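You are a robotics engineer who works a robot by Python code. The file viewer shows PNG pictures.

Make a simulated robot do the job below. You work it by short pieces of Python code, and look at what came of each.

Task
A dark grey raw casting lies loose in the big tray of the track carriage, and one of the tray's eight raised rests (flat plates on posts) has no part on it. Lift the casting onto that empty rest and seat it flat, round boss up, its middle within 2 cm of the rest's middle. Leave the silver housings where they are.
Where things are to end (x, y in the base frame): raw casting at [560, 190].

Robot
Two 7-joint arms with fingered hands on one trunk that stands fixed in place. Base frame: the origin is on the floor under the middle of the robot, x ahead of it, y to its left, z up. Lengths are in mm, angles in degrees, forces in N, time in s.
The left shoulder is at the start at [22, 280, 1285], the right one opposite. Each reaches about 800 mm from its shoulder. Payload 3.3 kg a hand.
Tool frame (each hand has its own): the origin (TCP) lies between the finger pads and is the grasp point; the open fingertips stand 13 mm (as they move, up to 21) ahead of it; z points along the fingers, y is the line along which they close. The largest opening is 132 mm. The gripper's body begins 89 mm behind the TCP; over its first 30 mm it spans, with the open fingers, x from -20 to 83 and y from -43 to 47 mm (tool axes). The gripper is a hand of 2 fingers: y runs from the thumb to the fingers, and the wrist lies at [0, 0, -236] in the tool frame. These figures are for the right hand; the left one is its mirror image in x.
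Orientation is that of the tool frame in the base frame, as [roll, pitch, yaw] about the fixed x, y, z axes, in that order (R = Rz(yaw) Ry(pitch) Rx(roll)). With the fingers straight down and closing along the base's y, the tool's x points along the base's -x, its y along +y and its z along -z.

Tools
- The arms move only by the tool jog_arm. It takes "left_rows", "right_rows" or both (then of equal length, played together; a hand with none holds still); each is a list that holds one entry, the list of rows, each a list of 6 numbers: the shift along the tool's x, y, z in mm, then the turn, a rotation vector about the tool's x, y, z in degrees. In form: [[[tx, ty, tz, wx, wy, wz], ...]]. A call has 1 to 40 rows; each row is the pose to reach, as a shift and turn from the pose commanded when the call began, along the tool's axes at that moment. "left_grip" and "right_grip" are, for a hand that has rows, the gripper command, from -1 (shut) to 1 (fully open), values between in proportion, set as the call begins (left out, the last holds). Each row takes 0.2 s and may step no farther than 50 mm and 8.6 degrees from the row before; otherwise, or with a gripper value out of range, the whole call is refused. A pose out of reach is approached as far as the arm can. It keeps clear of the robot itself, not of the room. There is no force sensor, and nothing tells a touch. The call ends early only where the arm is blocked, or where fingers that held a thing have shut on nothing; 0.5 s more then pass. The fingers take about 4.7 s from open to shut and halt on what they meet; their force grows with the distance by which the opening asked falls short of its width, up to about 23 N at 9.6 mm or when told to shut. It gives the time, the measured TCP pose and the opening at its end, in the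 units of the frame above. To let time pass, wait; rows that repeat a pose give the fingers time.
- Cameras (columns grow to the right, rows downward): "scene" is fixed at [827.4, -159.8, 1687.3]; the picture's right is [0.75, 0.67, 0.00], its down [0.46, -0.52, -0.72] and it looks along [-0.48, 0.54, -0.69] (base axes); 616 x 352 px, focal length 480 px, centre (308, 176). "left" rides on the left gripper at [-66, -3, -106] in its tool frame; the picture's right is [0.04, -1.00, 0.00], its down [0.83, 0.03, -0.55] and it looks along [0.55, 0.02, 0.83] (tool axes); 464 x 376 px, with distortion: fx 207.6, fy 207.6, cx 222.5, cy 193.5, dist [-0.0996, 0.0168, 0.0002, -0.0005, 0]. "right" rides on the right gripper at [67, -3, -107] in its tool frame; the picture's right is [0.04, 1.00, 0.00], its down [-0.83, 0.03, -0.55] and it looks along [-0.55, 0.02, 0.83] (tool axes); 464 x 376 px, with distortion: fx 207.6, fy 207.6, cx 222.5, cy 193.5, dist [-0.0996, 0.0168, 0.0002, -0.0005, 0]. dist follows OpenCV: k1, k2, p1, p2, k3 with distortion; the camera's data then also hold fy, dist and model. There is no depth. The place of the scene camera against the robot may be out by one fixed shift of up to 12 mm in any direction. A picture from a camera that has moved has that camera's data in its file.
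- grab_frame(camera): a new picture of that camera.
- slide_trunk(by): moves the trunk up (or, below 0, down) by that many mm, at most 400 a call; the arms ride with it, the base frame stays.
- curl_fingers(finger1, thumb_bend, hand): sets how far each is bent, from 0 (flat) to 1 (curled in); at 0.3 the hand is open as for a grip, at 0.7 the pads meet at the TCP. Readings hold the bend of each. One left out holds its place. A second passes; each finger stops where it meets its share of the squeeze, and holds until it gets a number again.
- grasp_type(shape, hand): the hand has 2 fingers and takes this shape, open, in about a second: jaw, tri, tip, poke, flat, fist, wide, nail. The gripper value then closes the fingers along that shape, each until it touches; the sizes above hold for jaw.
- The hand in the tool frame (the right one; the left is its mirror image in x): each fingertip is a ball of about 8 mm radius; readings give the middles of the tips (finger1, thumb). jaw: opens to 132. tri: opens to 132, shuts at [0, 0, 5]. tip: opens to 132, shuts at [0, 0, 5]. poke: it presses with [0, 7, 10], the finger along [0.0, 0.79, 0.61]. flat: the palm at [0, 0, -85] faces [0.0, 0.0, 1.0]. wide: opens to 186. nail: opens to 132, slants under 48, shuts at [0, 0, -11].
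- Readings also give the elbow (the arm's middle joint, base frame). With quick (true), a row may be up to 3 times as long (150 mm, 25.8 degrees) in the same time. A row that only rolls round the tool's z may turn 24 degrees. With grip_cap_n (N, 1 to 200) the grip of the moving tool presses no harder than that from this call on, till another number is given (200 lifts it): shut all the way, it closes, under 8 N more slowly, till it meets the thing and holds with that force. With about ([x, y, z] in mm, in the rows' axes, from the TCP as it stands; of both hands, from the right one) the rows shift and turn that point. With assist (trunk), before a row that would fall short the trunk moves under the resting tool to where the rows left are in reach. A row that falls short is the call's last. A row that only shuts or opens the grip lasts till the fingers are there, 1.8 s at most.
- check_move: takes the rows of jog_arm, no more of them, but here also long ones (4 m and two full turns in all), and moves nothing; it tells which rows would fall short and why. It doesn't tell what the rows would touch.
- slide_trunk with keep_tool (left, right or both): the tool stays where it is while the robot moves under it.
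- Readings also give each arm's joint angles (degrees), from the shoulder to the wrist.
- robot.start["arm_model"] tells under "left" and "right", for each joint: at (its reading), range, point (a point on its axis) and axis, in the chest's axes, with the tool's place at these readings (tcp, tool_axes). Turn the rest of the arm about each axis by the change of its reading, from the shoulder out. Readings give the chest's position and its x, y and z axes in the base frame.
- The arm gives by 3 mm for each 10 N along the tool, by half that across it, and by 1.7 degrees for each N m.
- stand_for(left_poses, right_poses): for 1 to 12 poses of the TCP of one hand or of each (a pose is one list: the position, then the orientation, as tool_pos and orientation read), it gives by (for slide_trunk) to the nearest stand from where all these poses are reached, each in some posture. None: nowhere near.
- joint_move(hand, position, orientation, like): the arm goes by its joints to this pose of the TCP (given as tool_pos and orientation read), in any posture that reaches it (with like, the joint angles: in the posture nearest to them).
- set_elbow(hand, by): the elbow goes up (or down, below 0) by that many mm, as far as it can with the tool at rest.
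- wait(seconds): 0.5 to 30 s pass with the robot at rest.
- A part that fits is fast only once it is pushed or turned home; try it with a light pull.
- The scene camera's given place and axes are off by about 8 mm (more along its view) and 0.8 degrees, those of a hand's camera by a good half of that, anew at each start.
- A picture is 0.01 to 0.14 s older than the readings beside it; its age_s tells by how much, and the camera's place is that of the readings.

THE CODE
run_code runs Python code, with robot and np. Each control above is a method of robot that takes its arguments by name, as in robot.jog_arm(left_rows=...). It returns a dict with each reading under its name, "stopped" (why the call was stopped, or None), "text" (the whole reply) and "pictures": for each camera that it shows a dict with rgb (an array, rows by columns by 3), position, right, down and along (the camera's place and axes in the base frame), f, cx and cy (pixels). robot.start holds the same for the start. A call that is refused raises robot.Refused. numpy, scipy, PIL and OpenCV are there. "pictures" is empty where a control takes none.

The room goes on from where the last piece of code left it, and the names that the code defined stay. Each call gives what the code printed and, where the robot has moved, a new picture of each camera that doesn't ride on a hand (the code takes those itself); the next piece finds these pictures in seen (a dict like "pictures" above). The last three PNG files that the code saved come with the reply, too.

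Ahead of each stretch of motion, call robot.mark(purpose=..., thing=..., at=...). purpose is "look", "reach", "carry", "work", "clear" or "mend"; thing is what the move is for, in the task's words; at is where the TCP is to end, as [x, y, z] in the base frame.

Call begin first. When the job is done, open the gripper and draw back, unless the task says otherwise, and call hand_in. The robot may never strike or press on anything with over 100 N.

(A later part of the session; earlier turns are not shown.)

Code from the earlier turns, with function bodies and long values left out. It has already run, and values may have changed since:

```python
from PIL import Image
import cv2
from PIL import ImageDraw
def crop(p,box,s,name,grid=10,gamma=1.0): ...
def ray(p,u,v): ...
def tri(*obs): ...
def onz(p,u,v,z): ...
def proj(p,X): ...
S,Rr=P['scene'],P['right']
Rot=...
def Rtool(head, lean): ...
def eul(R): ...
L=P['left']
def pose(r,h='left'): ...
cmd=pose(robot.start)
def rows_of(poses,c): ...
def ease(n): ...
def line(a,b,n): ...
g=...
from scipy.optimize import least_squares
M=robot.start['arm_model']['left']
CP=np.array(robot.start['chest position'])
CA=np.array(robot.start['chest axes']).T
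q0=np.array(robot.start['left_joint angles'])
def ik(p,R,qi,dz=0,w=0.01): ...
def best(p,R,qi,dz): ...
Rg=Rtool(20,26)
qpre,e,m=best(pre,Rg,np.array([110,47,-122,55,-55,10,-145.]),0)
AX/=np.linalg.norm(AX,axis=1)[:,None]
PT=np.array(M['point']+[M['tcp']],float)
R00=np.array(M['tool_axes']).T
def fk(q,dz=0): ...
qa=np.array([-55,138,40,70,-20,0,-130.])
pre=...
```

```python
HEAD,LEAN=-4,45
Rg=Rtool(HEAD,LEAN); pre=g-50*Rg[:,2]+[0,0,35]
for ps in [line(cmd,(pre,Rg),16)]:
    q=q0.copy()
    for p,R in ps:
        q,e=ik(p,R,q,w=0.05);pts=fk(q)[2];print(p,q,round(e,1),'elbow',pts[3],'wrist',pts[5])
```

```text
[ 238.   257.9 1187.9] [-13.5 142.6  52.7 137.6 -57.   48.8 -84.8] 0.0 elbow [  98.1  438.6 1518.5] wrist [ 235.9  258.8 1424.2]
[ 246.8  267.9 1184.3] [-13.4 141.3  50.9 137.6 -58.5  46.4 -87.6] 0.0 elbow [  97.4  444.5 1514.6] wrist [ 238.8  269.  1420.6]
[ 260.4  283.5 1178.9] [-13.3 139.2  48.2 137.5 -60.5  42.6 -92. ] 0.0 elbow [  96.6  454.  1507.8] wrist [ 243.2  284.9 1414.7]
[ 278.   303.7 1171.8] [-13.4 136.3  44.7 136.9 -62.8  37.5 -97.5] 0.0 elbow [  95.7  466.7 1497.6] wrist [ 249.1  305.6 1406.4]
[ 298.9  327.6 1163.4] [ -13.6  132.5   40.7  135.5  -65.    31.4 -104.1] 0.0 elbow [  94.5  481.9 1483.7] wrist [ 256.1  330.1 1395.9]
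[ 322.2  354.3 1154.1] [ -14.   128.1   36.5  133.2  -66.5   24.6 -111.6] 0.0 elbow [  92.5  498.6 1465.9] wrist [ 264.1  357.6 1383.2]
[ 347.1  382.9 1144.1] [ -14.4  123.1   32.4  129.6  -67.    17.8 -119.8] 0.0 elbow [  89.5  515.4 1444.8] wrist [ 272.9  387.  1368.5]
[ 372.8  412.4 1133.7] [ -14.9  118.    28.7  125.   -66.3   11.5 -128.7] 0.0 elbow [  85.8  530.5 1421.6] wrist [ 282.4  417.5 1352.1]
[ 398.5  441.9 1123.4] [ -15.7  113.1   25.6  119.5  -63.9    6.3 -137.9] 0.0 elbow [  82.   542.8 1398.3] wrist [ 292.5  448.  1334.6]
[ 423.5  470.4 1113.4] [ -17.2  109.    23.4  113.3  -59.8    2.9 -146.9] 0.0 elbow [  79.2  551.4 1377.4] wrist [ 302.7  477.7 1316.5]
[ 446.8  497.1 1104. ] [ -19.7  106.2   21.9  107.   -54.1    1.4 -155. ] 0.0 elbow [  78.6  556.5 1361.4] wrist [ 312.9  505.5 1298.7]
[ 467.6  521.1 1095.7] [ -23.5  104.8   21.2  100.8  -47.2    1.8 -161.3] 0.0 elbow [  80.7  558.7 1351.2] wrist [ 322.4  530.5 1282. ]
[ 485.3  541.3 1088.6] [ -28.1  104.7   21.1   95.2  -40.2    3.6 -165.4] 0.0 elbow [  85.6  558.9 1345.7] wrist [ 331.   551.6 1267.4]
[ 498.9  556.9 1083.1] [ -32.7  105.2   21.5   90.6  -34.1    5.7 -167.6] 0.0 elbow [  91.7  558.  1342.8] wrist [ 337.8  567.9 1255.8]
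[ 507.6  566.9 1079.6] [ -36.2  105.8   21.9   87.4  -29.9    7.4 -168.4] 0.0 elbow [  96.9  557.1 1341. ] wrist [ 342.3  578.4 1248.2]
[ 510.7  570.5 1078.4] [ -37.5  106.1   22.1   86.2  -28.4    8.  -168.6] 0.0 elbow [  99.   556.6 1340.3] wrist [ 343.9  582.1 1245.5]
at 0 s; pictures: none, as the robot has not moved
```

```python
def go(ps,**kw):
    global cmd,last
    r=robot.jog_arm(left_rows=[rows_of(ps,cmd)],**kw); cmd=ps[-1]; last=r
    print(r['text']); print('cmd',cmd[0],np.array(eul(cmd[1])))
    return r
def snap(c,name=None,s=2):
    p=robot.grab_frame(camera=c)['pictures'][c]
    if name:
        im=Image.fromarray(p['rgb']); im.resize((im.width*s,im.height*s),Image.LANCZOS).save(name)
    return p
robot.mark(purpose='reach',thing='raw casting',at=g.tolist())
r=go(line(cmd,(pre,Rg),16),left_grip=0.6)
L1=snap('left','left.png',3);S1=snap('scene')
print({k:v for k,v in L1.items() if k!='rgb'})
```

```text
clock: 4.4
left_tool_pos: [510.4, 568.5, 1081.1]
left_orientation: [-180.0, 44.7, 175.9]
left_width: 105.3
left_shape: jaw
left_bend: [0.38, 0.39]
left_fingertips: [[0.0, 60.7, 5.0], [0.1, -60.7, 4.7]]
left_joint angles: [-36.3, 105.2, 23.5, 87.6, -31.1, 7.0, -169.2]
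left_elbow: [97.1, 556.6, 1339.0]
right_tool_pos: [279.9, 49.9, 1239.3]
right_orientation: [-180.0, -0.1, -180.0]
right_width: 131.9
right_shape: jaw
right_bend: [0.3, 0.3]
right_fingertips: [[-0.9, 73.7, 5.1], [0.1, -74.0, 4.8]]
right_joint angles: [163.7, -19.1, -129.0, 83.4, -4.8, 71.3, 138.9]
right_elbow: [117.1, -162.9, 1537.6]
left joints allow a turn about the tool's z of: [50.0, -350.0]
trunk travel left (down, up): [-566.0, 195.0]
chest position: [4.2, 4.3, 1285.4]
chest axes: [[0.9999, 0.0, -0.0109], [0.0, 1.0, -0.0029], [0.0109, 0.0029, 0.9999]]
cmd [ 510.7  570.5 1078.4] [180.  45. 176.]
{'position': array([ 482. ,  569.8, 1201.1]), 'right': array([-0.1, -1. , -0. ]), 'down': array([-1. ,  0.1, -0.2]), 'along': array([ 0.2,  0. , -1. ]), 'f': 207.6, 'cx': 222.5, 'cy': 193.5, 'fy': 207.6, 'dist': array([-0.1,  0. ,  0. , -0. ,  0. ]), 'model': 'radial', 'age_s': 0.023}
at 4 s; pictures: scene, left.png
```

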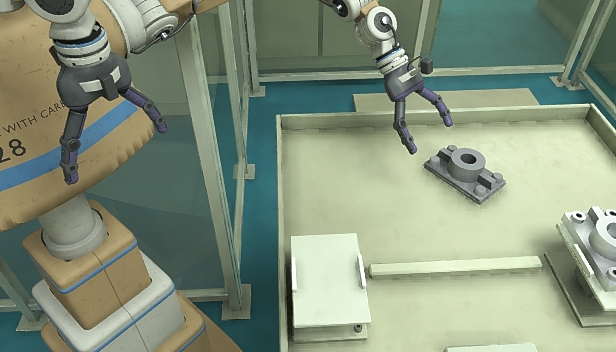

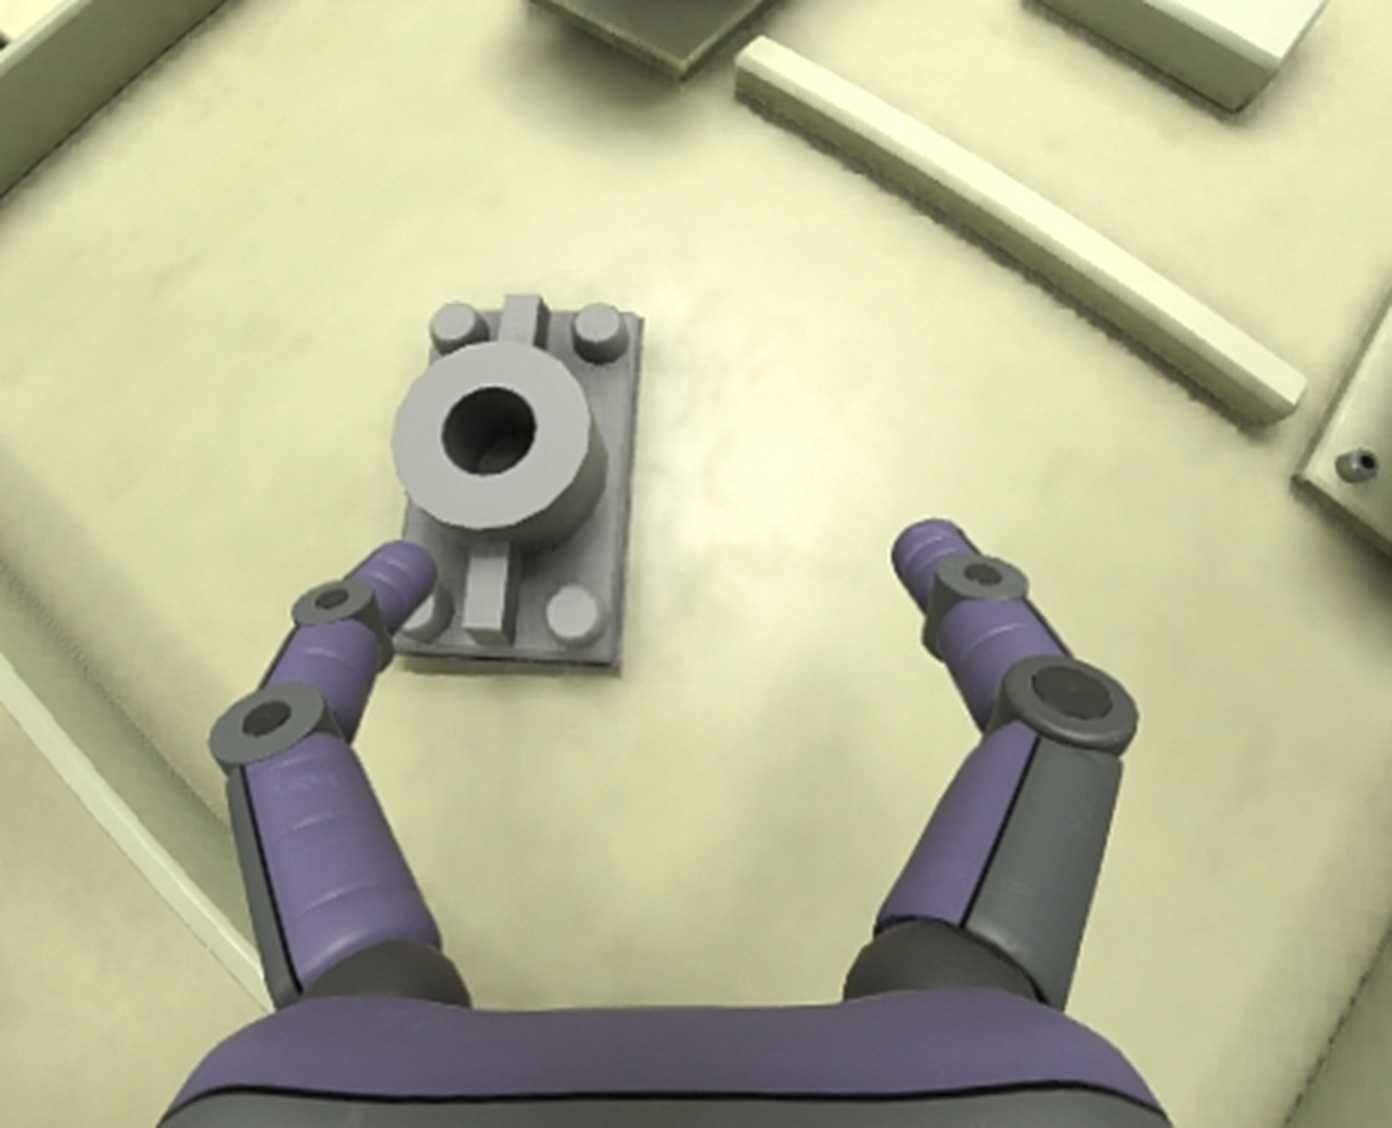

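```python
import time
time.sleep(1.0)
S2=snap('scene');L2=snap('left')
print(np.abs(S2['rgb'][130:215,415:520].astype(int)-S1['rgb'][130:215,415:520]).max(),np.abs(L2['rgb'][90:230,120:230].astype(int)-L1['rgb'][90:230,120:230]).max())
crop(S2,(410,130,520,220),10,'a.png')
crop(L2,(115,85,235,235),7,'b.png')
```

```text
4 17
at 4 s; pictures: a.png, b.png
```

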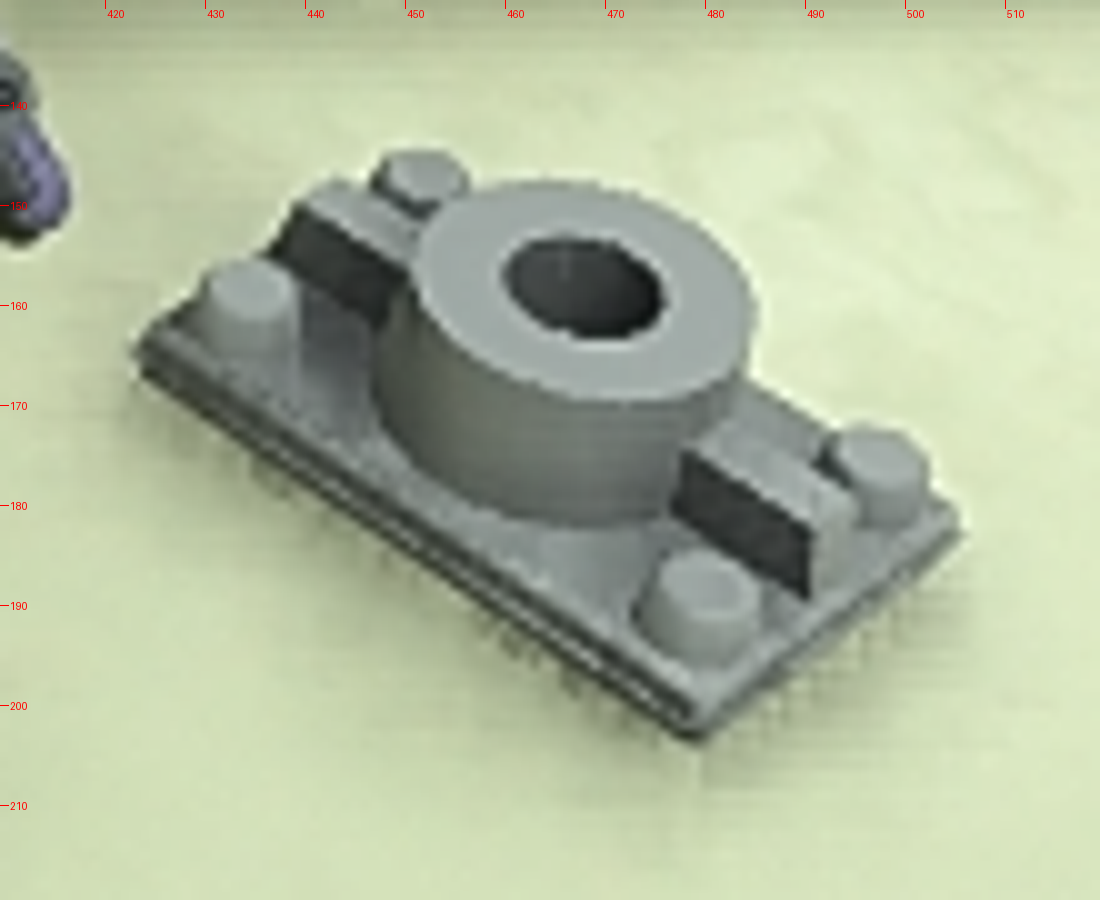

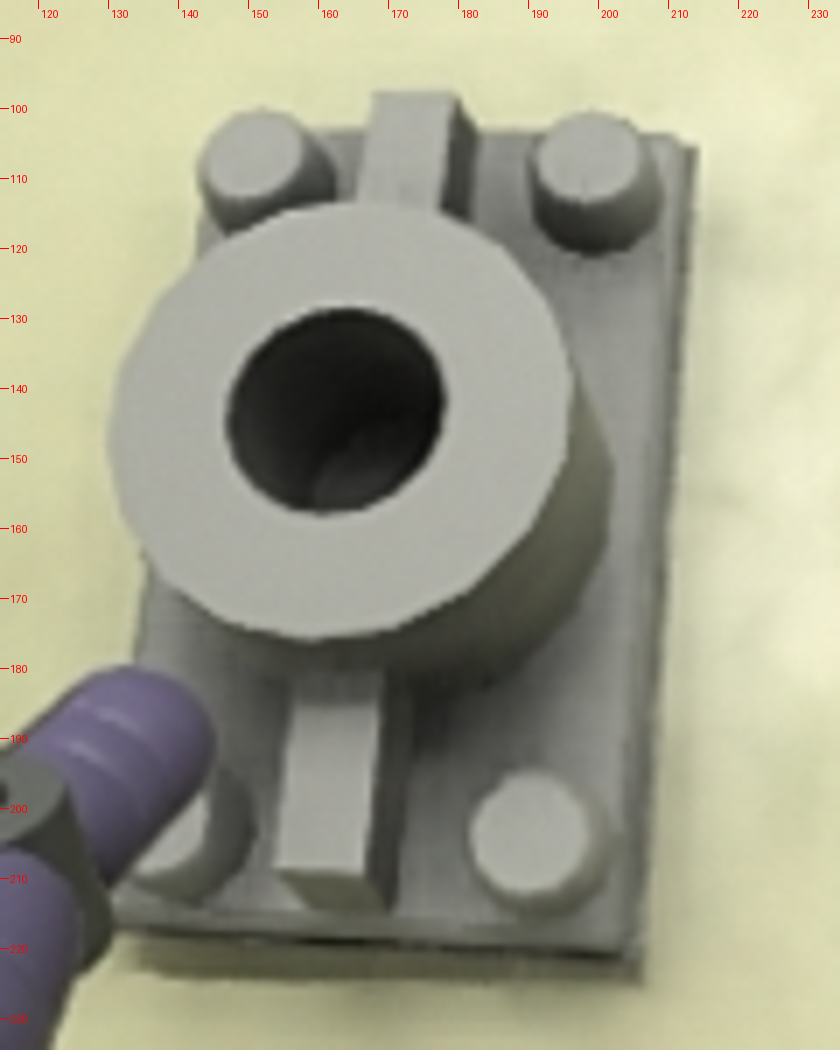

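```python
def tips(r,h='left'):
    p,R=pose(r,h);return np.array(r[h+'_fingertips'])@R.T+p
r1=last
print(proj(S2,tips(r1)),proj(L2,tips(r1)))
R2=snap('right')
obs={'boss':((467.7,158.2),(162.5,143.3)),'s1':((434.5,158.4),(190,204)),'s2':((480.3,187.7),(198.7,107)),'s3':((497.4,175.2),(150.5,106.8))}
for off in [(0,0),(2,1.5)]:
  for k,(a,b) in obs.items(): print(off,k,*tri((S2,a[0]+off[0],a[1]+off[1]),(L2,*b)))
crop(S2,(385,90,465,165),10,'a.png')
crop(L2,(95,160,355,230),5,'b.png')
crop(R2,(360,150,464,270),8,'c.png')
```

```text
[[450.7 123.7]
 [415.1 150.2]] [[129.3 184.7]
 [322.9 178. ]]
(0, 0) boss [ 574.   624.4 1017.7] [0.6, 0.6]
(0, 0) s1 [513.8 604.1 995.4] [1.7, 1.7]
(0, 0) s2 [627.4 589.  992.1] [1.2, 1.2]
(0, 0) s3 [636.5 646.1 991.8] [1.8, 1.8]
(2, 1.5) boss [ 577.3  626.6 1013.3] [1.9, 1.9]
(2, 1.5) s1 [516.2 606.  991. ] [0.3, 0.3]
(2, 1.5) s2 [630.9 590.1 988.6] [2.4, 2.4]
(2, 1.5) s3 [640.3 648.3 987.7] [2.7, 2.7]
at 4 s; pictures: a.png, b.png, c.png
```

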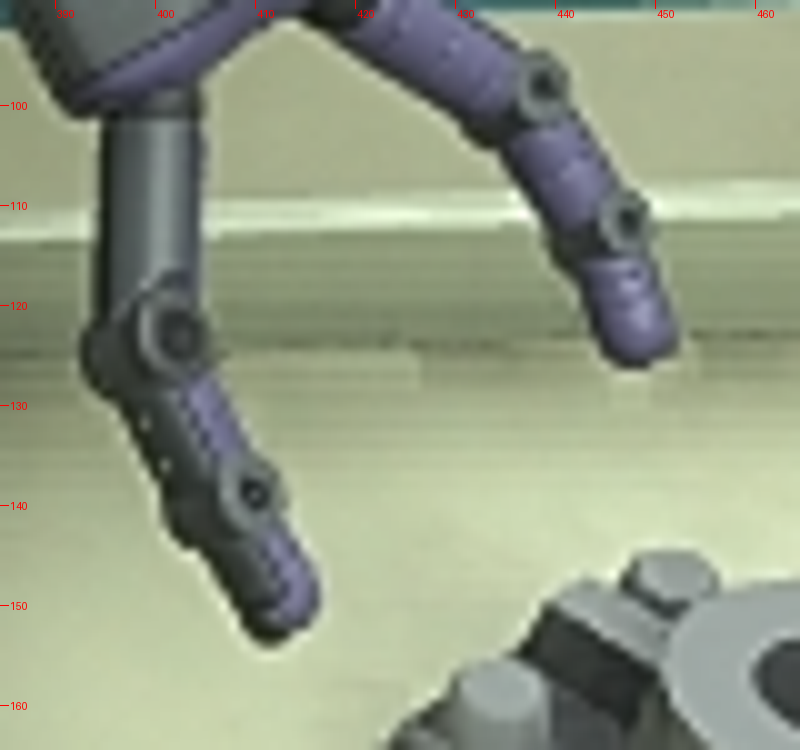

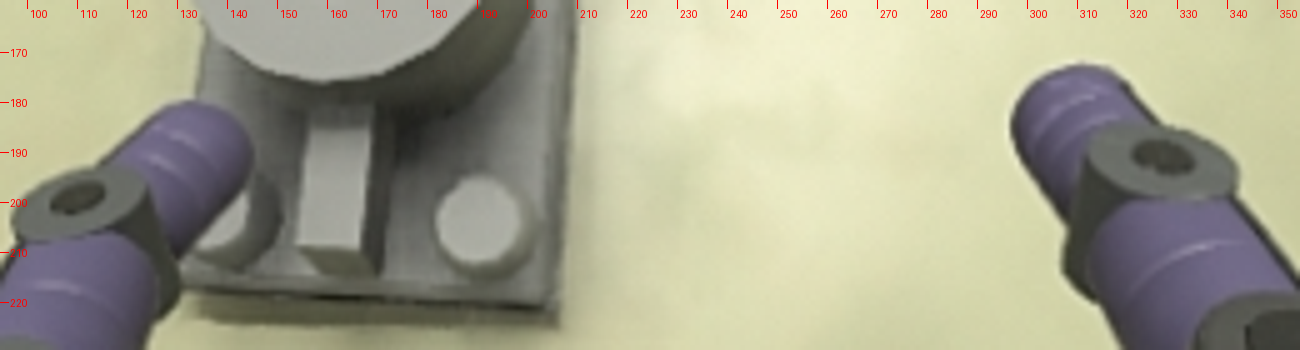

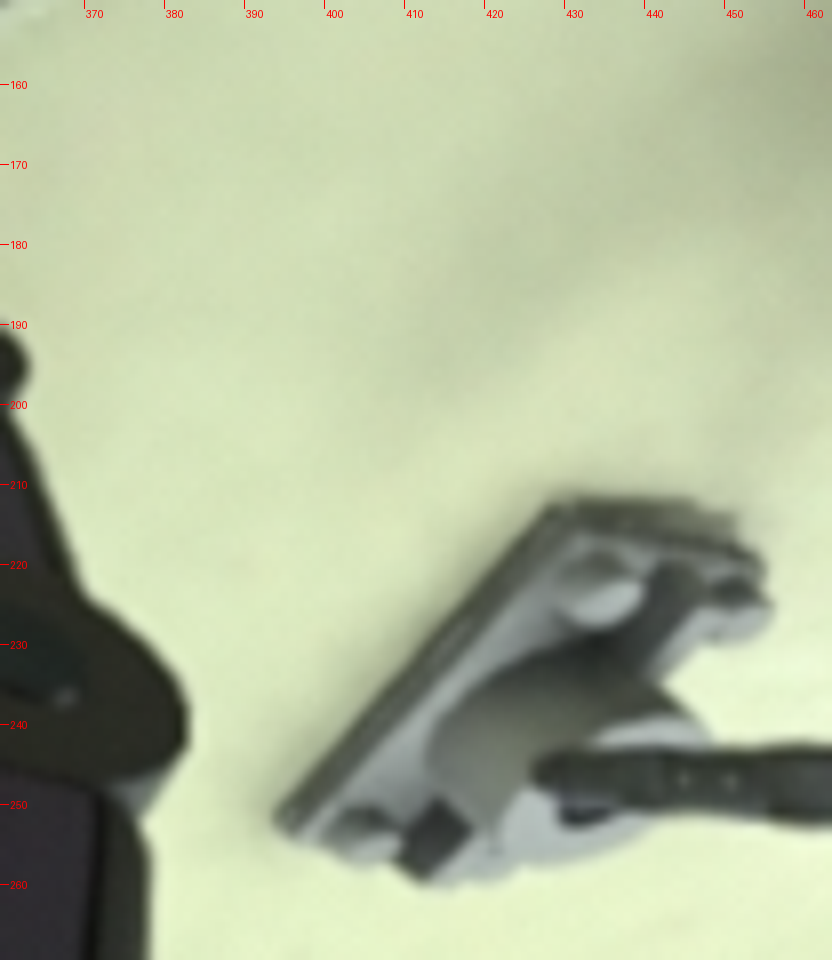

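```python
def sheet(items,name,s=12,hw=18):
    W=2*hw*s;im=Image.new('RGB',(W*min(3,len(items)),W*((len(items)+2)//3)))
    for i,(p,u,v,rad) in enumerate(items):
        x0,y0=int(round(u))-hw,int(round(v))-hw
        t=Image.fromarray((255*(p['rgb']/255.)**.7).astype(np.uint8)).crop((x0,y0,x0+2*hw,y0+2*hw)).resize((W,W),Image.BICUBIC)
        d=ImageDraw.Draw(t);X,Y=(u-x0+.5)*s,(v-y0+.5)*s
        d.ellipse([X-rad*s,Y-rad*s,X+rad*s,Y+rad*s],outline=(255,0,0));d.ellipse([X-2,Y-2,X+2,Y+2],fill=(255,0,0));d.text((4,4),f'{u:.1f},{v:.1f}',fill=(255,0,0))
        im.paste(t,((i%3)*W,(i//3)*W))
    im.save(name)
sheet([(L,115,193.5,12),(L,329.5,185,12),(L2,132.5,192,12),(L2,309.5,185.2,12),(Rr,97.5,175.5,13.5),(Rr,333.5,185,13.5)],'a.png')
sheet([(S,243,88.5,5),(S,179.5,124.7,5.5),(S,160.5,127,6),(S,71,176.5,6.8),(S2,448,121.7,4.2),(S2,412,149.3,4.2)],'b.png')
sheet([(Rr,383,104,8),(R2,429,246,2.5)],'c.png')
```

```text
at 4 s; pictures: a.png, b.png, c.png
```

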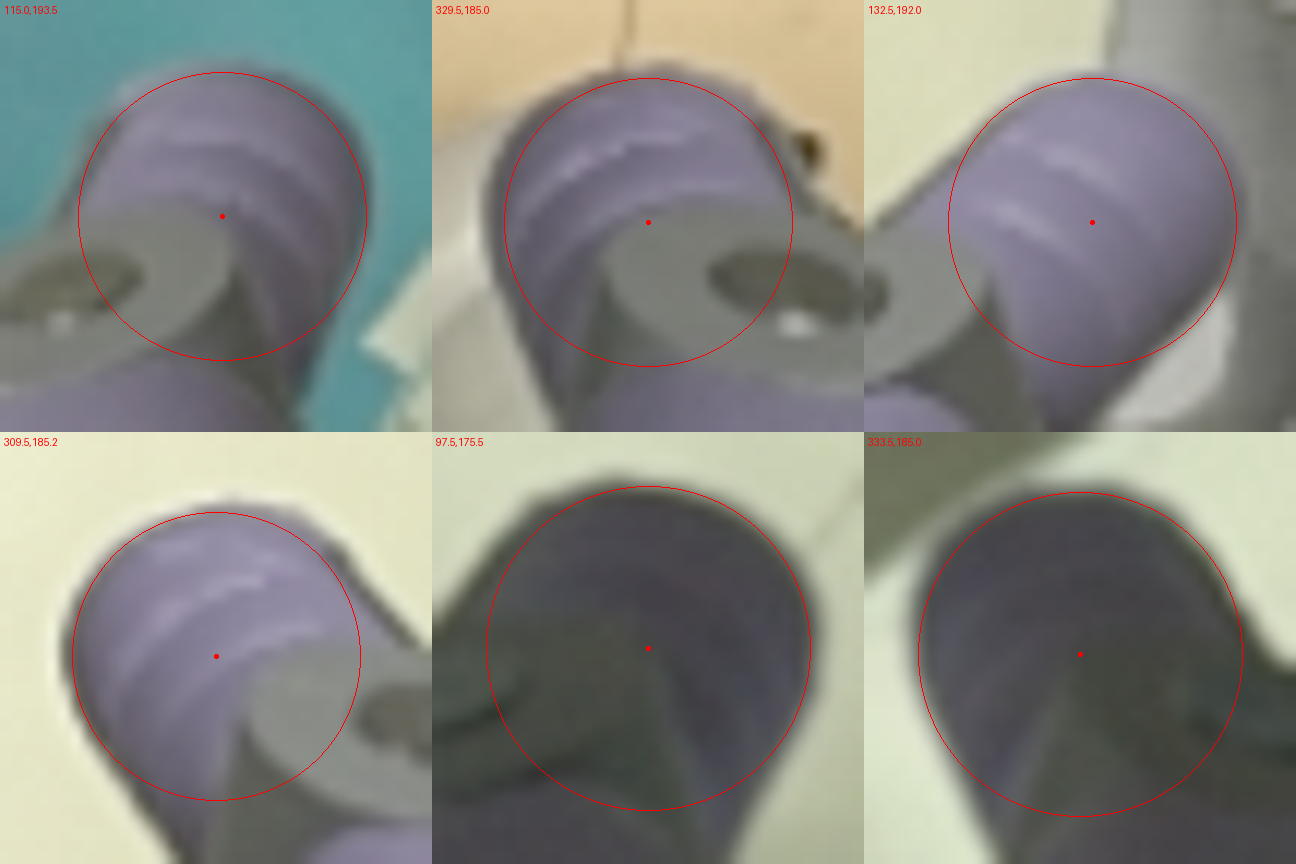

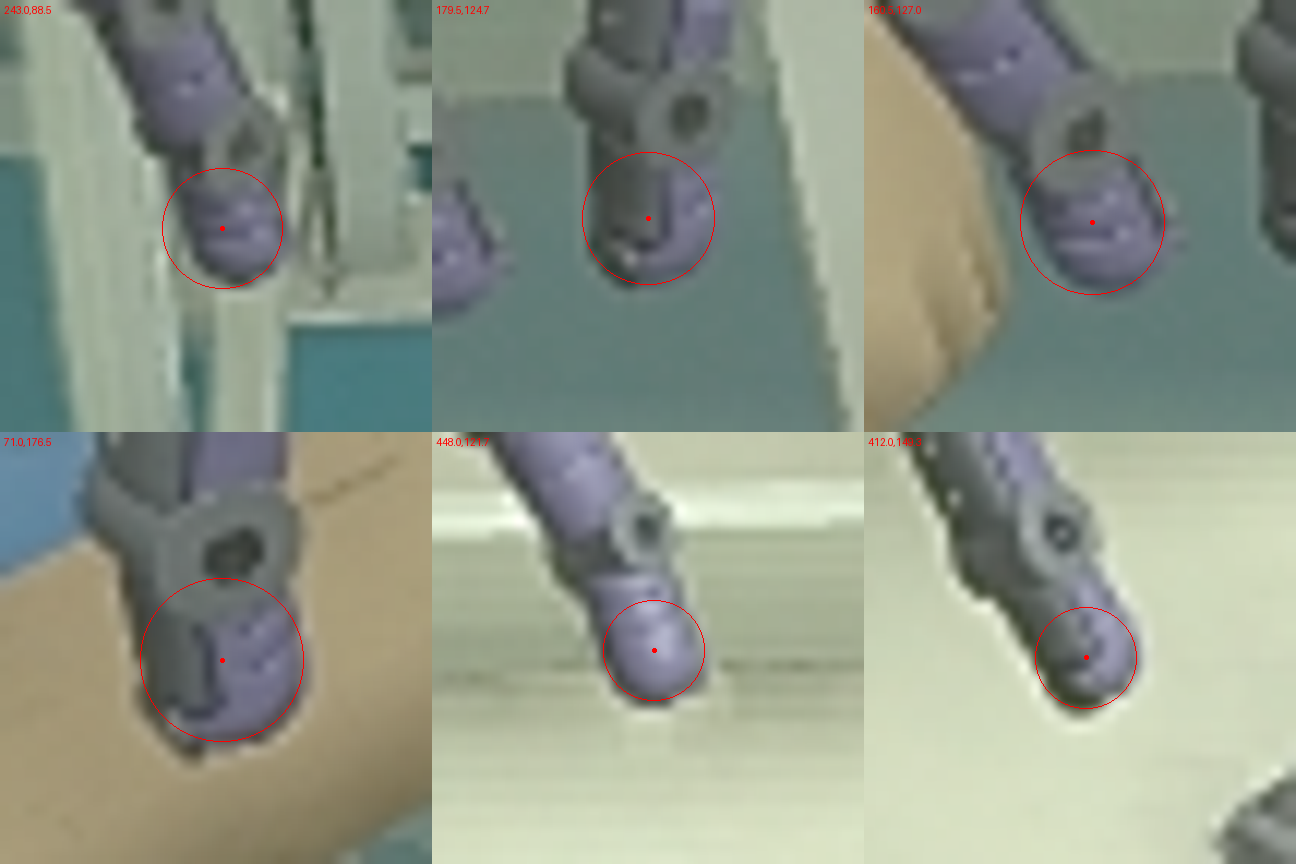

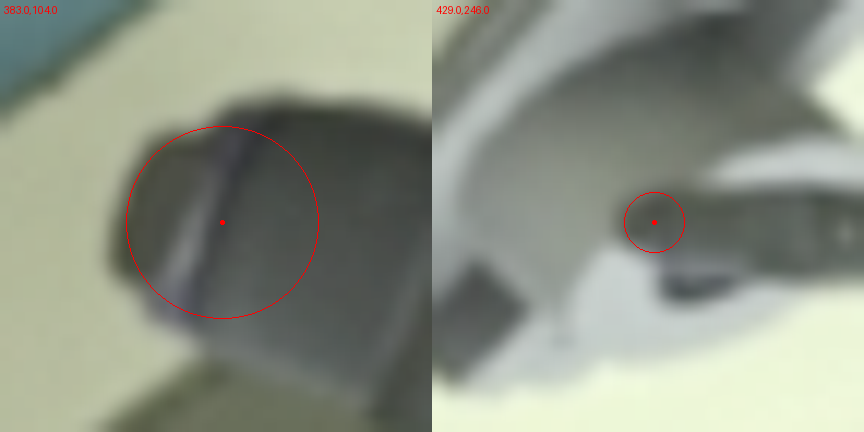

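```python
def corr(p,c):
    A=np.c_[p['right'],p['down'],p['along']];B=A@Rot.from_rotvec(c[3:6],degrees=True).as_matrix()
    q=dict(p);q['position']=p['position']+A@c[:3];q['right'],q['down'],q['along']=B.T;return q
def Rz(a): return Rot.from_euler('z',a,degrees=True).as_matrix()
r0=robot.start
names=dict(cs=[0]*6,cl=[0]*6,cr=[0]*6,c0=[545,567,-8.3],c1=[575,625,-7.5],zt=[1017],st=[58,30,-26],rest=[560,190,1044,-45,83.5,56])
def unpack(x):
    d={};i=0
    for k,v in names.items(): d[k]=x[i:i+len(v)];i+=len(v)
    return d
def cpts(d):
    a,b,h=d['st'];return np.array([[0,0,0],[-a,-b,h],[a,-b,h],[a,b,h],[-a,b,h]])
def cw(d,k): return cpts(d)@Rz(d[k][2]).T+[d[k][0],d[k][1],d['zt'][0]]
def rw(d):
    r=d['rest'];a,b=r[4:6];return np.array([[-a,-b,0],[-a,b,0],[a,b,0],[a,-b,0]])@Rz(r[3]).T+r[:3]
extra=[]
def resid(x):
    d=unpack(x);o=[]
    def ob(p,c,X,uv,s): o.append(((proj(corr(p,d[c]),X)-np.array(uv))/s).ravel())
    ob(L,'cl',tips(r0),[(115,193.2),(328.7,184.3)],1);ob(L2,'cl',tips(r1),[(132.6,191.9),(309.2,184.8)],1)
    ob(Rr,'cr',tips(r0,'right'),[(333.3,184.5),(97.3,175.2)],1)
    ob(S,'cs',tips(r0),[(244,88.9),(179.5,124.9)],.6);ob(S,'cs',tips(r0,'right'),[(161.6,127.7),(71.2,177)],.6)
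    ob(S2,'cs',tips(r1),[(448,122.1),(412,149.5)],.5)
    ob(Rr,'cr',tips(r0)[1],[(383.5,103.5)],2);ob(R2,'cr',tips(r1)[1],[(429.7,246.3)],1)
    ob(S,'cs',cw(d,'c0'),[(440.4,163.8),(407.5,163.8),(451.7,194.2),(470.2,181.4),(426,152.2)],.4)
    ob(Rr,'cr',cw(d,'c0')[:2],[(425.6,238.9),(424.5,213.3)],.7)
    ob(S2,'cs',cw(d,'c1'),[(467.7,158.2),(434.5,158.4),(480.3,187.7),(497.4,175.2),(452,147.1)],.4)
    ob(L2,'cl',cw(d,'c1')[:4],[(162.5,143.3),(190,204),(198.7,107),(150.8,106.6)],.4)
    ob(R2,'cr',cw(d,'c1')[1],[(435,224.7)],.7)
    ob(S,'cs',rw(d),[(290.5,235.5),(355.6,232.2),(370.5,320.5),(293.7,325.5)],.5)
    ob(Rr,'cr',rw(d),[(301,215),(326.5,245),(264,277.5),(234.5,255)],.8)
    o.append((d['rest'][:2]-[560,190])/3)
    o.append(d['cs']/[7,7,12,.6,.6,.6]);o.append(d['cl']/[4,4,8,.4,.4,.4]);o.append(d['cr']/[4,4,8,.4,.4,.4])
    for e in extra: e(d,ob,o)
    return np.concatenate(o)
def solve():
    global D
    s=least_squares(resid,np.concatenate([np.array(v,float) for v in names.values()]))
    D=unpack(s.x);sd=unpack(np.sqrt(np.diag(np.linalg.inv(s.jac.T@s.jac))))
    for k in D: print(k,D[k],'+-',sd[k])
    print(s.fun)
solve()
```

```text
cs [ 4.5  6.  -2.6  0.2 -0.   0.1] +- [3.8 3.  1.8 0.2 0.2 0.1]
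cl [  3.8  -3.2 -11.7   0.3  -0.2   0.1] +- [1.1 0.8 0.7 0.3 0.3 0.2]
cr [3.2 3.5 4.7 0.2 0.2 0.1] +- [0.6 0.7 0.7 0.2 0.1 0.2]
c0 [547.3 569.9  -9. ] +- [0.7 0.9 0.5]
c1 [581.2 623.6  -8.8] +- [0.6 0.7 0.3]
zt [1018.9] +- [1.1]
st [ 58.8  29.6 -23.6] +- [0.3 0.3 0.6]
rest [ 559.4  191.8 1042.8  -44.9   84.3   56.5] +- [1.  0.9 1.4 0.3 0.5 0.4]
[ 1.3 -0.2 -0.8  0.6 -0.5 -0.5  0.7  0.1 -1.4  0.2  0.5 -0.1 -0.9 -0.1
  0.  -0.4  0.4  0.2 -0.2  0.6  0.1  0.8  0.9 -1.4  2.8  0.   1.5  0.2
 -0.   0.3  0.6 -0.2  0.1 -0.2 -0.5 -0.8  0.   0.2 -1.6  0.1  0.5 -0.2
  0.5  0.2  0.4 -0.1 -0.7  0.6 -0.4 -0.  -0.1  0.1 -0.3 -0.7  0.4  0.8
 -0.3 -0.2 -0.2 -0.  -0.1 -0.3 -0.5 -0.1  0.1  0.5  0.   0.8  0.3 -1.
 -0.1  0.1  0.3 -0.7  0.1  0.  -0.5  0.8 -0.2  0.6  0.6  0.9 -0.2  0.4
 -0.   0.2  1.  -0.8 -1.5  0.8 -0.4  0.3  0.8  0.9  0.6  0.4  0.6  0.1]
at 4 s; pictures: none, as the robot has not moved
```

```python
Sc,Lc=corr(S2,D['cs']),corr(L2,D['cl'])
def loc(X,k='c1'): return Rz(D[k][2]).T@(X-[D[k][0],D[k][1],D['zt'][0]])
for k,a,b in [('near flash corner',(422.8,164.7),(206,221)),('far flash corner',(479.5,201.7),(214,105.5)),('top far corner',(479.5,199),(211,104)),('rib far top',(490.5,182.3),(179.5,98)),('rib far base',(490.3,189.5),(182.3,104.5)),('rib near top',(439.2,150),(166.5,209))]:
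    X,e=tri((Sc,*a),(Lc,*b));print(k,X,e,loc(X))
for z in (972,969,966,963): print(z,loc(onz(Sc,479,204,z)),loc(onz(Sc,423.5,167.3,z)))
print([loc(onz(Lc,*uv,1018.9)) for uv in [(130,147),(196.5,141),(165,113.3),(160,176)]])
g=np.array([580,623.5,1005.])
for head,lean in [(-4,45),(3,45),(8,45),(12,45),(16,45),(8,42),(12,42),(8,50),(12,50)]:
    Rg_=Rtool(head,lean); pre=g-35*Rg_[:,2]+[0,0,15]; Rp_=Rtool(head-36.2,lean); pl=np.array([559,192,1080.])
    ps=line(cmd,(pre,Rg_),8)+[(g-[0,0,2],Rg_),(g+[0,0,40],Rg_),(g+[0,-40,100],Rg_)]+line((g+[0,-40,100],Rg_),(pl+[0,0,45],Rp_),10)+[(pl,Rp_),(pl+[3,-3,-5],Rp_),(pl-60*Rp_[:,2]+[0,0,60],Rp_)]
    print(head,lean,robot.check_move(left_rows=[rows_of(ps,cmd)])['text'].split('\n')[0])
    for dz in (0,-80):
        o=[best(p,R,qa,dz) for p,R in [(g,Rg_),(g+[0,0,70],Rg_),(pl+[0,0,40],Rp_),(pl,Rp_)]]
        print('   ',dz,[(float(x[2]),float(x[1])) for x in o],o[0][0])
```

```text
near flash corner [500.8 590.1 975. ] [0.0, 0.0] [-74.4 -45.3 -43.8]
far flash corner [647.2 567.2 977.6] [0.5, 0.5] [ 73.8 -45.6 -41.3]
top far corner [645.5 570.1 982.5] [0.5, 0.5] [ 71.7 -43.  -36.4]
rib far top [ 645.1  606.4 1002.6] [0.1, 0.1] [ 65.8  -7.2 -16.2]
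rib far base [649.3 607.  984.2] [0.3, 0.3] [ 69.8  -6.  -34.7]
rib near top [ 514.9  627.  1002.1] [0.4, 0.4] [-66.1  -6.8 -16.8]
972 [ 74.9 -45.7 -46.9] [-69.6 -47.7 -46.9]
969 [ 73.7 -42.8 -49.9] [-71.5 -44.8 -49.9]
966 [ 72.4 -39.9 -52.9] [-73.3 -41.9 -52.9]
963 [ 71.2 -37.  -55.9] [-75.2 -39.  -55.9]
[array([-5.1, 34.3,  0. ]), array([  3.1, -35.3,   0. ]), array([34.6,  1.5,  0. ]), array([-35.2,  -1.7,   0. ])]
-4 45 left hand would fall short: row 9, 10 (row 9: joint 1 at its end (1 is at the shoulder); short by 29.0 mm and 0.0 degrees; another posture of the arm reaches the last pose; with assist the robot looks for a place from which the rows are in reach)
    0 [(-14.0, 0.2), (3.1, 0.0), (5.9, 0.0), (3.9, 0.0)] [ -80.   128.    16.1   42.8   15.8   27.2 -138.8]
    -80 [(5.1, 0.0), (15.7, 0.0), (7.2, 0.0), (7.0, 0.0)] [ -60.9  128.2    6.9   51.     9.    30.9 -140.3]
3 45 left hand would fall short: row 9 (row 9: joint 1 at its end (1 is at the shoulder); short by 15.0 mm and 0.0 degrees; another posture of the arm reaches the last pose; with assist the robot looks for a place from which the rows are in reach)
    0 [(-7.3, 0.1), (8.1, 0.0), (5.3, 0.0), (3.4, 0.0)] [ -73.3  130.9    6.    51.8   15.    16.9 -130.5]
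    -80 [(9.9, 0.0), (18.8, 0.0), (6.6, 0.0), (6.4, 0.0)] [ -56.1  130.3    3.    58.8    4.8   22.1 -135.5]
8 45 left hand would fall short: row 9 (row 9: joint 1 at its end (1 is at the shoulder); short by 8.0 mm and 0.0 degrees; another posture of the arm reaches the last pose; with assist the robot looks for a place from which the rows are in reach)
    0 [(-4.4, 0.0), (10.2, 0.0), (4.3, 0.0), (2.5, 0.0)] [ -70.4  132.7    3.2   56.7   11.7   11.3 -126.4]
    -80 [(11.9, 0.0), (19.5, 0.0), (5.5, 0.0), (5.4, 0.0)] [ -54.1  130.9    4.1   62.9   -0.8   16.8 -133.6]
12 45 left hand would fall short: row 9 (row 9: joint 1 at its end (1 is at the shoulder); short by 5.0 mm and 0.0 degrees; another posture of the arm reaches the last pose; with assist the robot looks for a place from which the rows are in reach)
    0 [(-2.8, 0.0), (11.2, 0.0), (3.3, 0.0), (1.6, 0.0)] [ -68.8  134.1    2.5   59.8    8.3    7.5 -123.3]
    -80 [(12.8, 0.0), (19.6, 0.0), (4.4, 0.0), (4.3, 0.0)] [ -53.2  131.2    6.2   65.3   -5.8   12.9 -132.2]
16 45 every row is in reach
    0 [(-1.7, 0.0), (11.5, 0.0), (2.0, 0.0), (0.3, 0.0)] [ -67.7  135.4    2.8   62.2    4.4    4.2 -120.3]
    -80 [(13.1, 0.0), (19.3, 0.0), (2.9, 0.0), (2.9, 0.0)] [ -52.9  131.5    8.7   67.1  -10.7    9.3 -130.3]
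8 42 left hand would fall short: row 9 (row 9: joint 1 at its end (1 is at the shoulder); short by 10.0 mm and 0.0 degrees; another posture of the arm reaches the last pose; with assist the robot looks for a place from which the rows are in reach)
    0 [(-5.0, 0.1), (8.9, 0.0), (2.9, 0.0), (1.4, 0.0)] [ -71.   133.9    4.    53.8    9.2   16.  -125.6]
    -80 [(10.5, 0.0), (17.1, 0.0), (3.5, 0.0), (3.7, 0.0)] [ -55.5  132.3    5.5   59.3   -3.6   21.5 -133.3]
12 42 left hand would fall short: row 9 (row 9: joint 1 at its end (1 is at the shoulder); short by 6.0 mm and 0.0 degrees; another posture of the arm reaches the last pose; with assist the robot looks for a place from which the rows are in reach)
    0 [(-3.4, 0.0), (9.8, 0.0), (2.0, 0.0), (0.5, 0.0)] [ -69.4  135.2    3.2   56.8    6.    12.4 -122.5]
    -80 [(11.3, 0.0), (17.2, 0.0), (2.4, 0.0), (2.6, 0.0)] [ -54.7  132.6    7.7   61.6   -8.6   17.7 -132.1]
8 50 left hand would fall short: row 9 (row 9: joint 1 at its end (1 is at the shoulder); short by 8.0 mm and 0.0 degrees; another posture of the arm reaches the last pose; with assist the robot looks for a place from which the rows are in reach)
    0 [(-4.5, 0.0), (11.4, 0.0), (6.2, 0.0), (3.9, 0.0)] [ -70.5  131.1    2.    60.3   16.4    4.  -127.6]
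    -80 [(13.2, 0.0), (20.0, 0.0), (8.5, 0.0), (7.8, 0.0)] [ -52.8  126.8    6.2   67.7    0.6    9.7 -137.9]
12 50 left hand would fall short: row 9 (row 9: joint 1 at its end (1 is at the shoulder); short by 4.0 mm and 0.0 degrees; another posture of the arm reaches the last pose; with assist the robot looks for a place from which the rows are in reach)
    0 [(-2.8, 0.0), (12.5, 0.0), (5.1, 0.0), (2.9, 0.0)] [ -68.8  132.6    1.3   63.6   12.7   -0.2 -124.6]
    -80 [(14.3, 0.0), (20.0, 0.0), (7.2, 0.0), (6.6, 0.0)] [ -51.7  129.5    3.1   70.3   -0.1    5.3 -132.2]
at 4 s; pictures: scene
```

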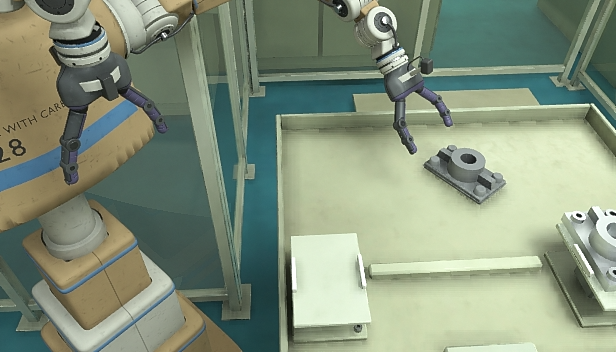

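```python
HEAD,LEAN=4,47
Rg=Rtool(HEAD,LEAN)
g=np.array([581.2,623.6,1005.5])-5*Rg[:,2]
robot.mark(purpose='reach',thing='raw casting',at=g.tolist())
over=np.array([g[0]-2,g[1]+1,1088.])
ps=line(cmd,(over,Rg),7)
t=robot.check_move(left_rows=[rows_of(ps,cmd)])['text'];print(t)
assert 'every row' in t
r=go(ps)
L3=snap('left');S3=snap('scene');r3=r
print('boss pred',proj(corr(L3,D['cl']),cw(D,'c1')))
Image.fromarray(L3['rgb']).resize((928,752)).save('a.png')
moved=np.abs(S3['rgb'][175:205,470:510].astype(int)-S2['rgb'][175:205,470:510]).mean();print('moved',moved)
if moved<8:
    r=robot.slide_trunk(by=-60);print(r['text']);last=r4=r
    L4=snap('left','left.png',3);S4=snap('scene')
    print('boss pred',proj(corr(L4,D['cl']),cw(D,'c1')))
```

```text
every row is in reach
left fingertips at the last pose, as now bent (base frame): [[574.0, 685.0, 1086.0], [582.0, 563.0, 1086.0]]
clock: 6.2
left_tool_pos: [575.0, 623.7, 1088.9]
left_orientation: [-179.9, 46.8, -176.0]
left_width: 105.3
left_shape: jaw
left_bend: [0.38, 0.39]
left_fingertips: [[0.0, 60.7, 5.0], [0.1, -60.7, 4.7]]
left_joint angles: [-52.7, 121.5, 19.0, 65.2, -12.2, 16.7, -151.2]
left_elbow: [166.8, 526.3, 1360.5]
right_tool_pos: [279.9, 50.0, 1239.3]
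right_orientation: [-179.9, -0.1, -180.0]
right_width: 131.9
right_shape: jaw
right_bend: [0.3, 0.3]
right_fingertips: [[-0.9, 73.7, 5.1], [0.1, -74.0, 4.8]]
right_joint angles: [163.9, -19.1, -128.9, 83.4, -4.8, 71.4, 139.0]
right_elbow: [115.6, -165.3, 1537.7]
left joints allow a turn about the tool's z of: [70.0, -340.0]
trunk travel left (down, up): [-566.0, 195.0]
chest position: [5.1, 3.1, 1284.7]
chest axes: [[0.9999, 0.0, -0.0114], [0.0, 1.0, -0.003], [0.0114, 0.003, 0.9999]]
cmd [ 575.6  624.3 1088. ] [-180.   47. -176.]
boss pred [[221.8 203.4]
 [239.6 267. ]
 [257.  162.9]
 [207.4 154.5]
 [184.8 255.8]]
moved 0.8519444444444444
clock: 7.5
left_tool_pos: [573.6, 623.5, 1030.4]
left_orientation: [-179.8, 46.9, -176.2]
left_width: 105.3
left_shape: jaw
left_bend: [0.38, 0.39]
left_fingertips: [[0.0, 60.7, 5.0], [0.1, -60.7, 4.7]]
left_joint angles: [-49.0, 131.2, -5.7, 66.3, 9.5, 16.6, -132.4]
left_elbow: [189.0, 500.4, 1325.7]
right_tool_pos: [279.0, 49.7, 1180.8]
right_orientation: [179.9, -0.1, -179.9]
right_width: 131.9
right_shape: jaw
right_bend: [0.3, 0.3]
right_fingertips: [[-0.9, 73.7, 5.1], [0.1, -74.0, 4.8]]
right_joint angles: [154.4, -18.7, -108.8, 75.7, -59.3, 67.3, 103.8]
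right_elbow: [151.9, -160.1, 1460.7]
trunk travel left (down, up): [-506.0, 255.0]
chest position: [7.0, 4.3, 1222.9]
chest axes: [[0.9998, -0.0001, -0.0215], [0.0, 1.0, -0.0028], [0.0215, 0.0028, 0.9998]]
boss pred [[218.8 187.3]
 [243.2 275.2]
 [265.5 137.6]
 [200.9 127.3]
 [169.  259.5]]
at 8 s; pictures: scene, a.png, left.png
```

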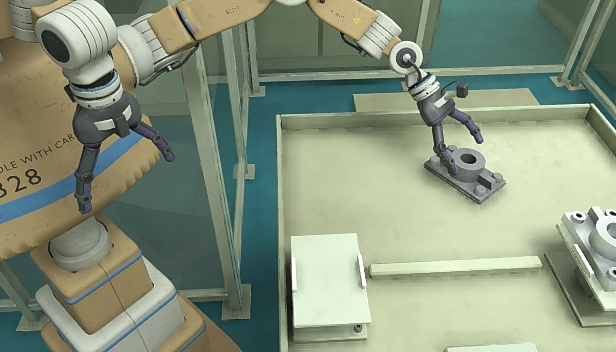

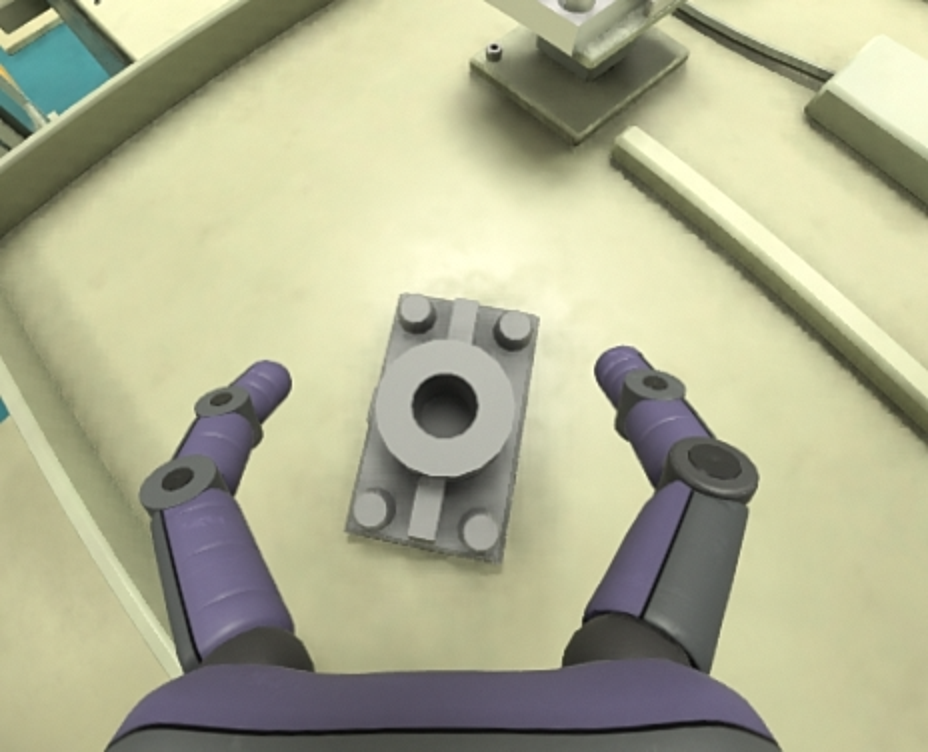

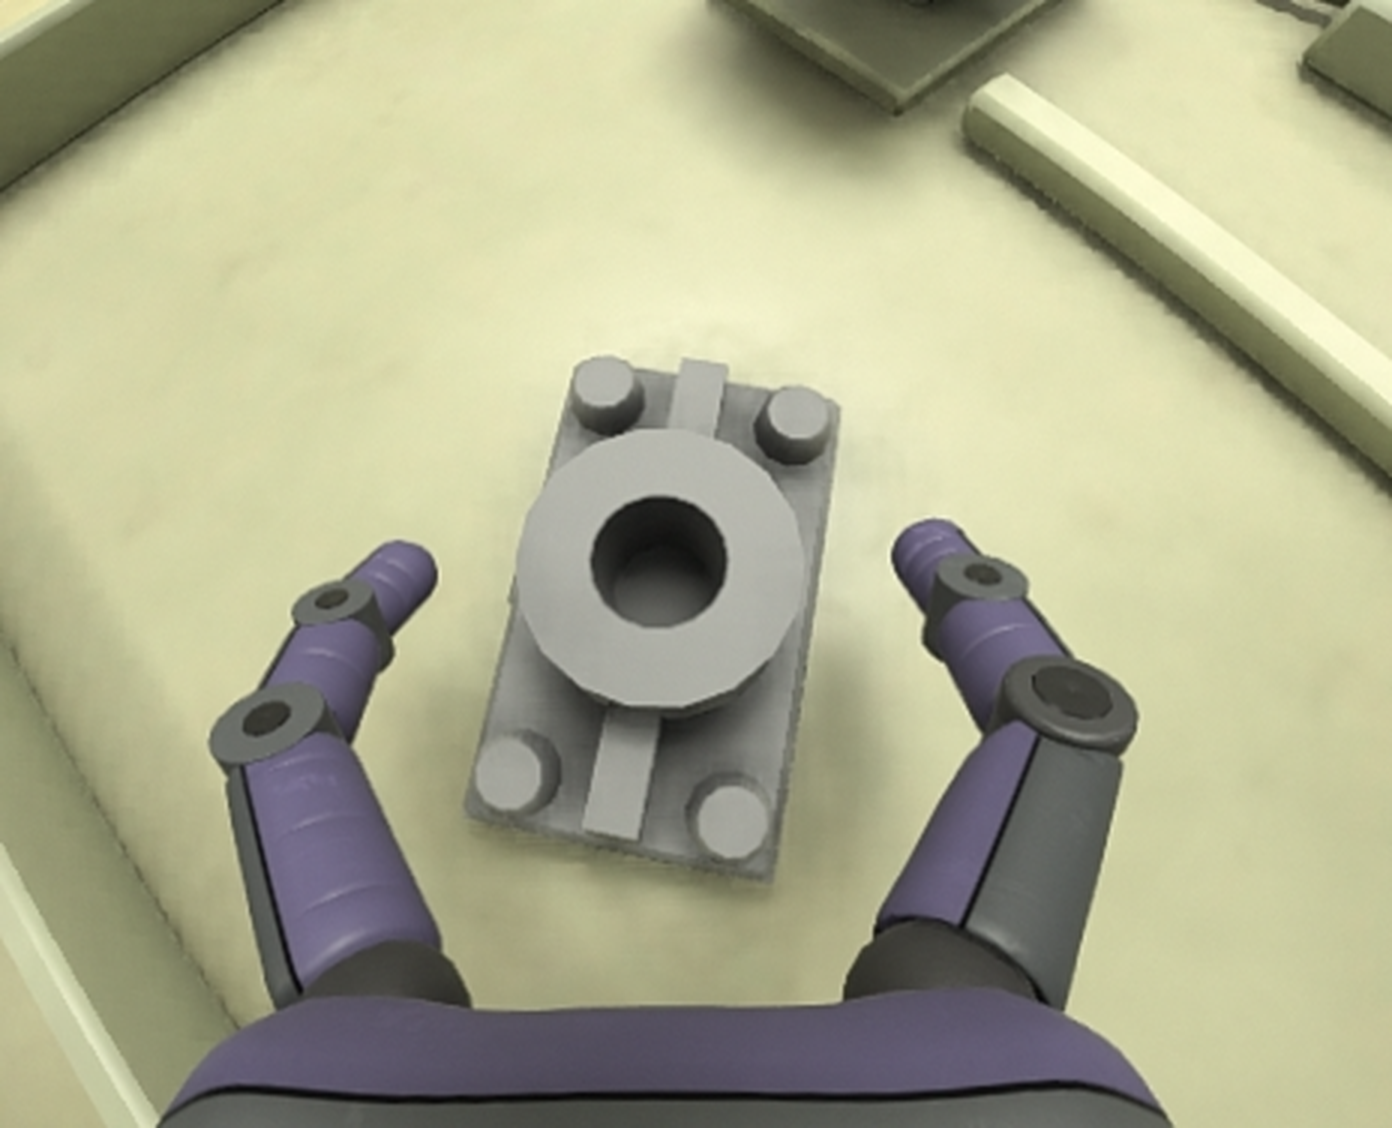

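```python
cmd=(np.array(last['left_tool_pos']),Rg)
g=np.array([581.8,623.4,1005.0])-5*Rg[:,2]
ps=line(cmd,(g,Rg),4)
Rp=Rtool(HEAD-36.1,LEAN);pl=np.array([556,194,1082.])
full=ps+[(g+[0,0,40],Rg),(g+[0,-40,110],Rg)]+line((g+[0,-40,110],Rg),(pl+[0,0,45],Rp),10)+[(pl,Rp),(pl+[3,-3,-5],Rp)]
t=robot.check_move(left_rows=[rows_of(full,cmd)])['text'];print(t)
assert 'every row' in t
r=go(ps)
L5=snap('left');r5=r
print('tips',tips(r),tips(r).mean(0))
if np.linalg.norm(np.array(r['left_tool_pos'])-g)<2.5:
    r=go([cmd],left_grip=-1)
L6=snap('left','left.png',3);S6=snap('scene');crop(S6,(400,100,530,220),8,'a.png')
```

```text
every row is in reach
left fingertips at the last pose, as now bent (base frame): [[596.0, 241.0, 1072.0], [531.0, 138.0, 1072.0]]
clock: 8.7
left_tool_pos: [577.8, 624.4, 1006.8]
left_orientation: [-179.7, 46.9, -176.1]
left_width: 105.3
left_shape: jaw
left_bend: [0.38, 0.39]
left_fingertips: [[0.0, 60.7, 5.0], [0.1, -60.7, 4.7]]
left_joint angles: [-54.6, 130.8, -3.2, 63.9, 11.2, 15.3, -132.1]
left_elbow: [194.6, 499.8, 1307.2]
right_tool_pos: [279.4, 49.8, 1180.4]
right_orientation: [-180.0, -0.1, -180.0]
right_width: 131.9
right_shape: jaw
right_bend: [0.3, 0.3]
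right_fingertips: [[-0.9, 73.7, 5.1], [0.1, -74.0, 4.8]]
right_joint angles: [154.5, -18.9, -109.0, 75.6, -59.1, 67.4, 103.9]
right_elbow: [149.7, -161.6, 1459.6]
left joints allow a turn about the tool's z of: [70.0, -330.0]
trunk travel left (down, up): [-506.0, 255.0]
chest position: [7.2, 4.5, 1222.8]
chest axes: [[0.9998, -0.0001, -0.0217], [0.0, 1.0, -0.003], [0.0217, 0.003, 0.9998]]
cmd [ 578.2  623.1 1008.4] [-180.   47. -176.]
tips [[ 577.5  685.2 1003.2]
 [ 585.1  564.  1003.7]] [ 581.3  624.6 1003.4]
clock: 10.9
left_tool_pos: [578.3, 624.6, 1005.2]
left_orientation: [-179.8, 46.8, -175.9]
left_width: 65.4
left_shape: jaw
left_bend: [0.53, 0.48]
left_fingertips: [[-0.2, 37.0, 4.6], [0.0, -45.4, 4.6]]
left_joint angles: [-54.5, 130.8, -3.2, 64.0, 11.0, 15.1, -132.0]
left_elbow: [194.6, 499.8, 1307.2]
right_tool_pos: [279.5, 49.8, 1180.3]
right_orientation: [-180.0, -0.1, -180.0]
right_width: 131.9
right_shape: jaw
right_bend: [0.3, 0.3]
right_fingertips: [[-0.9, 73.7, 5.1], [0.1, -74.0, 4.8]]
right_joint angles: [154.5, -18.8, -108.9, 75.8, -59.2, 67.3, 103.9]
right_elbow: [150.5, -163.0, 1458.4]
left joints allow a turn about the tool's z of: [70.0, -330.0]
trunk travel left (down, up): [-506.0, 255.0]
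chest position: [8.2, 4.3, 1223.7]
chest axes: [[0.9998, 0.0, -0.0218], [0.0, 1.0, -0.0033], [0.0218, 0.0033, 0.9998]]
cmd [ 578.2  623.1 1008.4] [-180.   47. -176.]
at 11 s; pictures: scene, left.png, a.png
```

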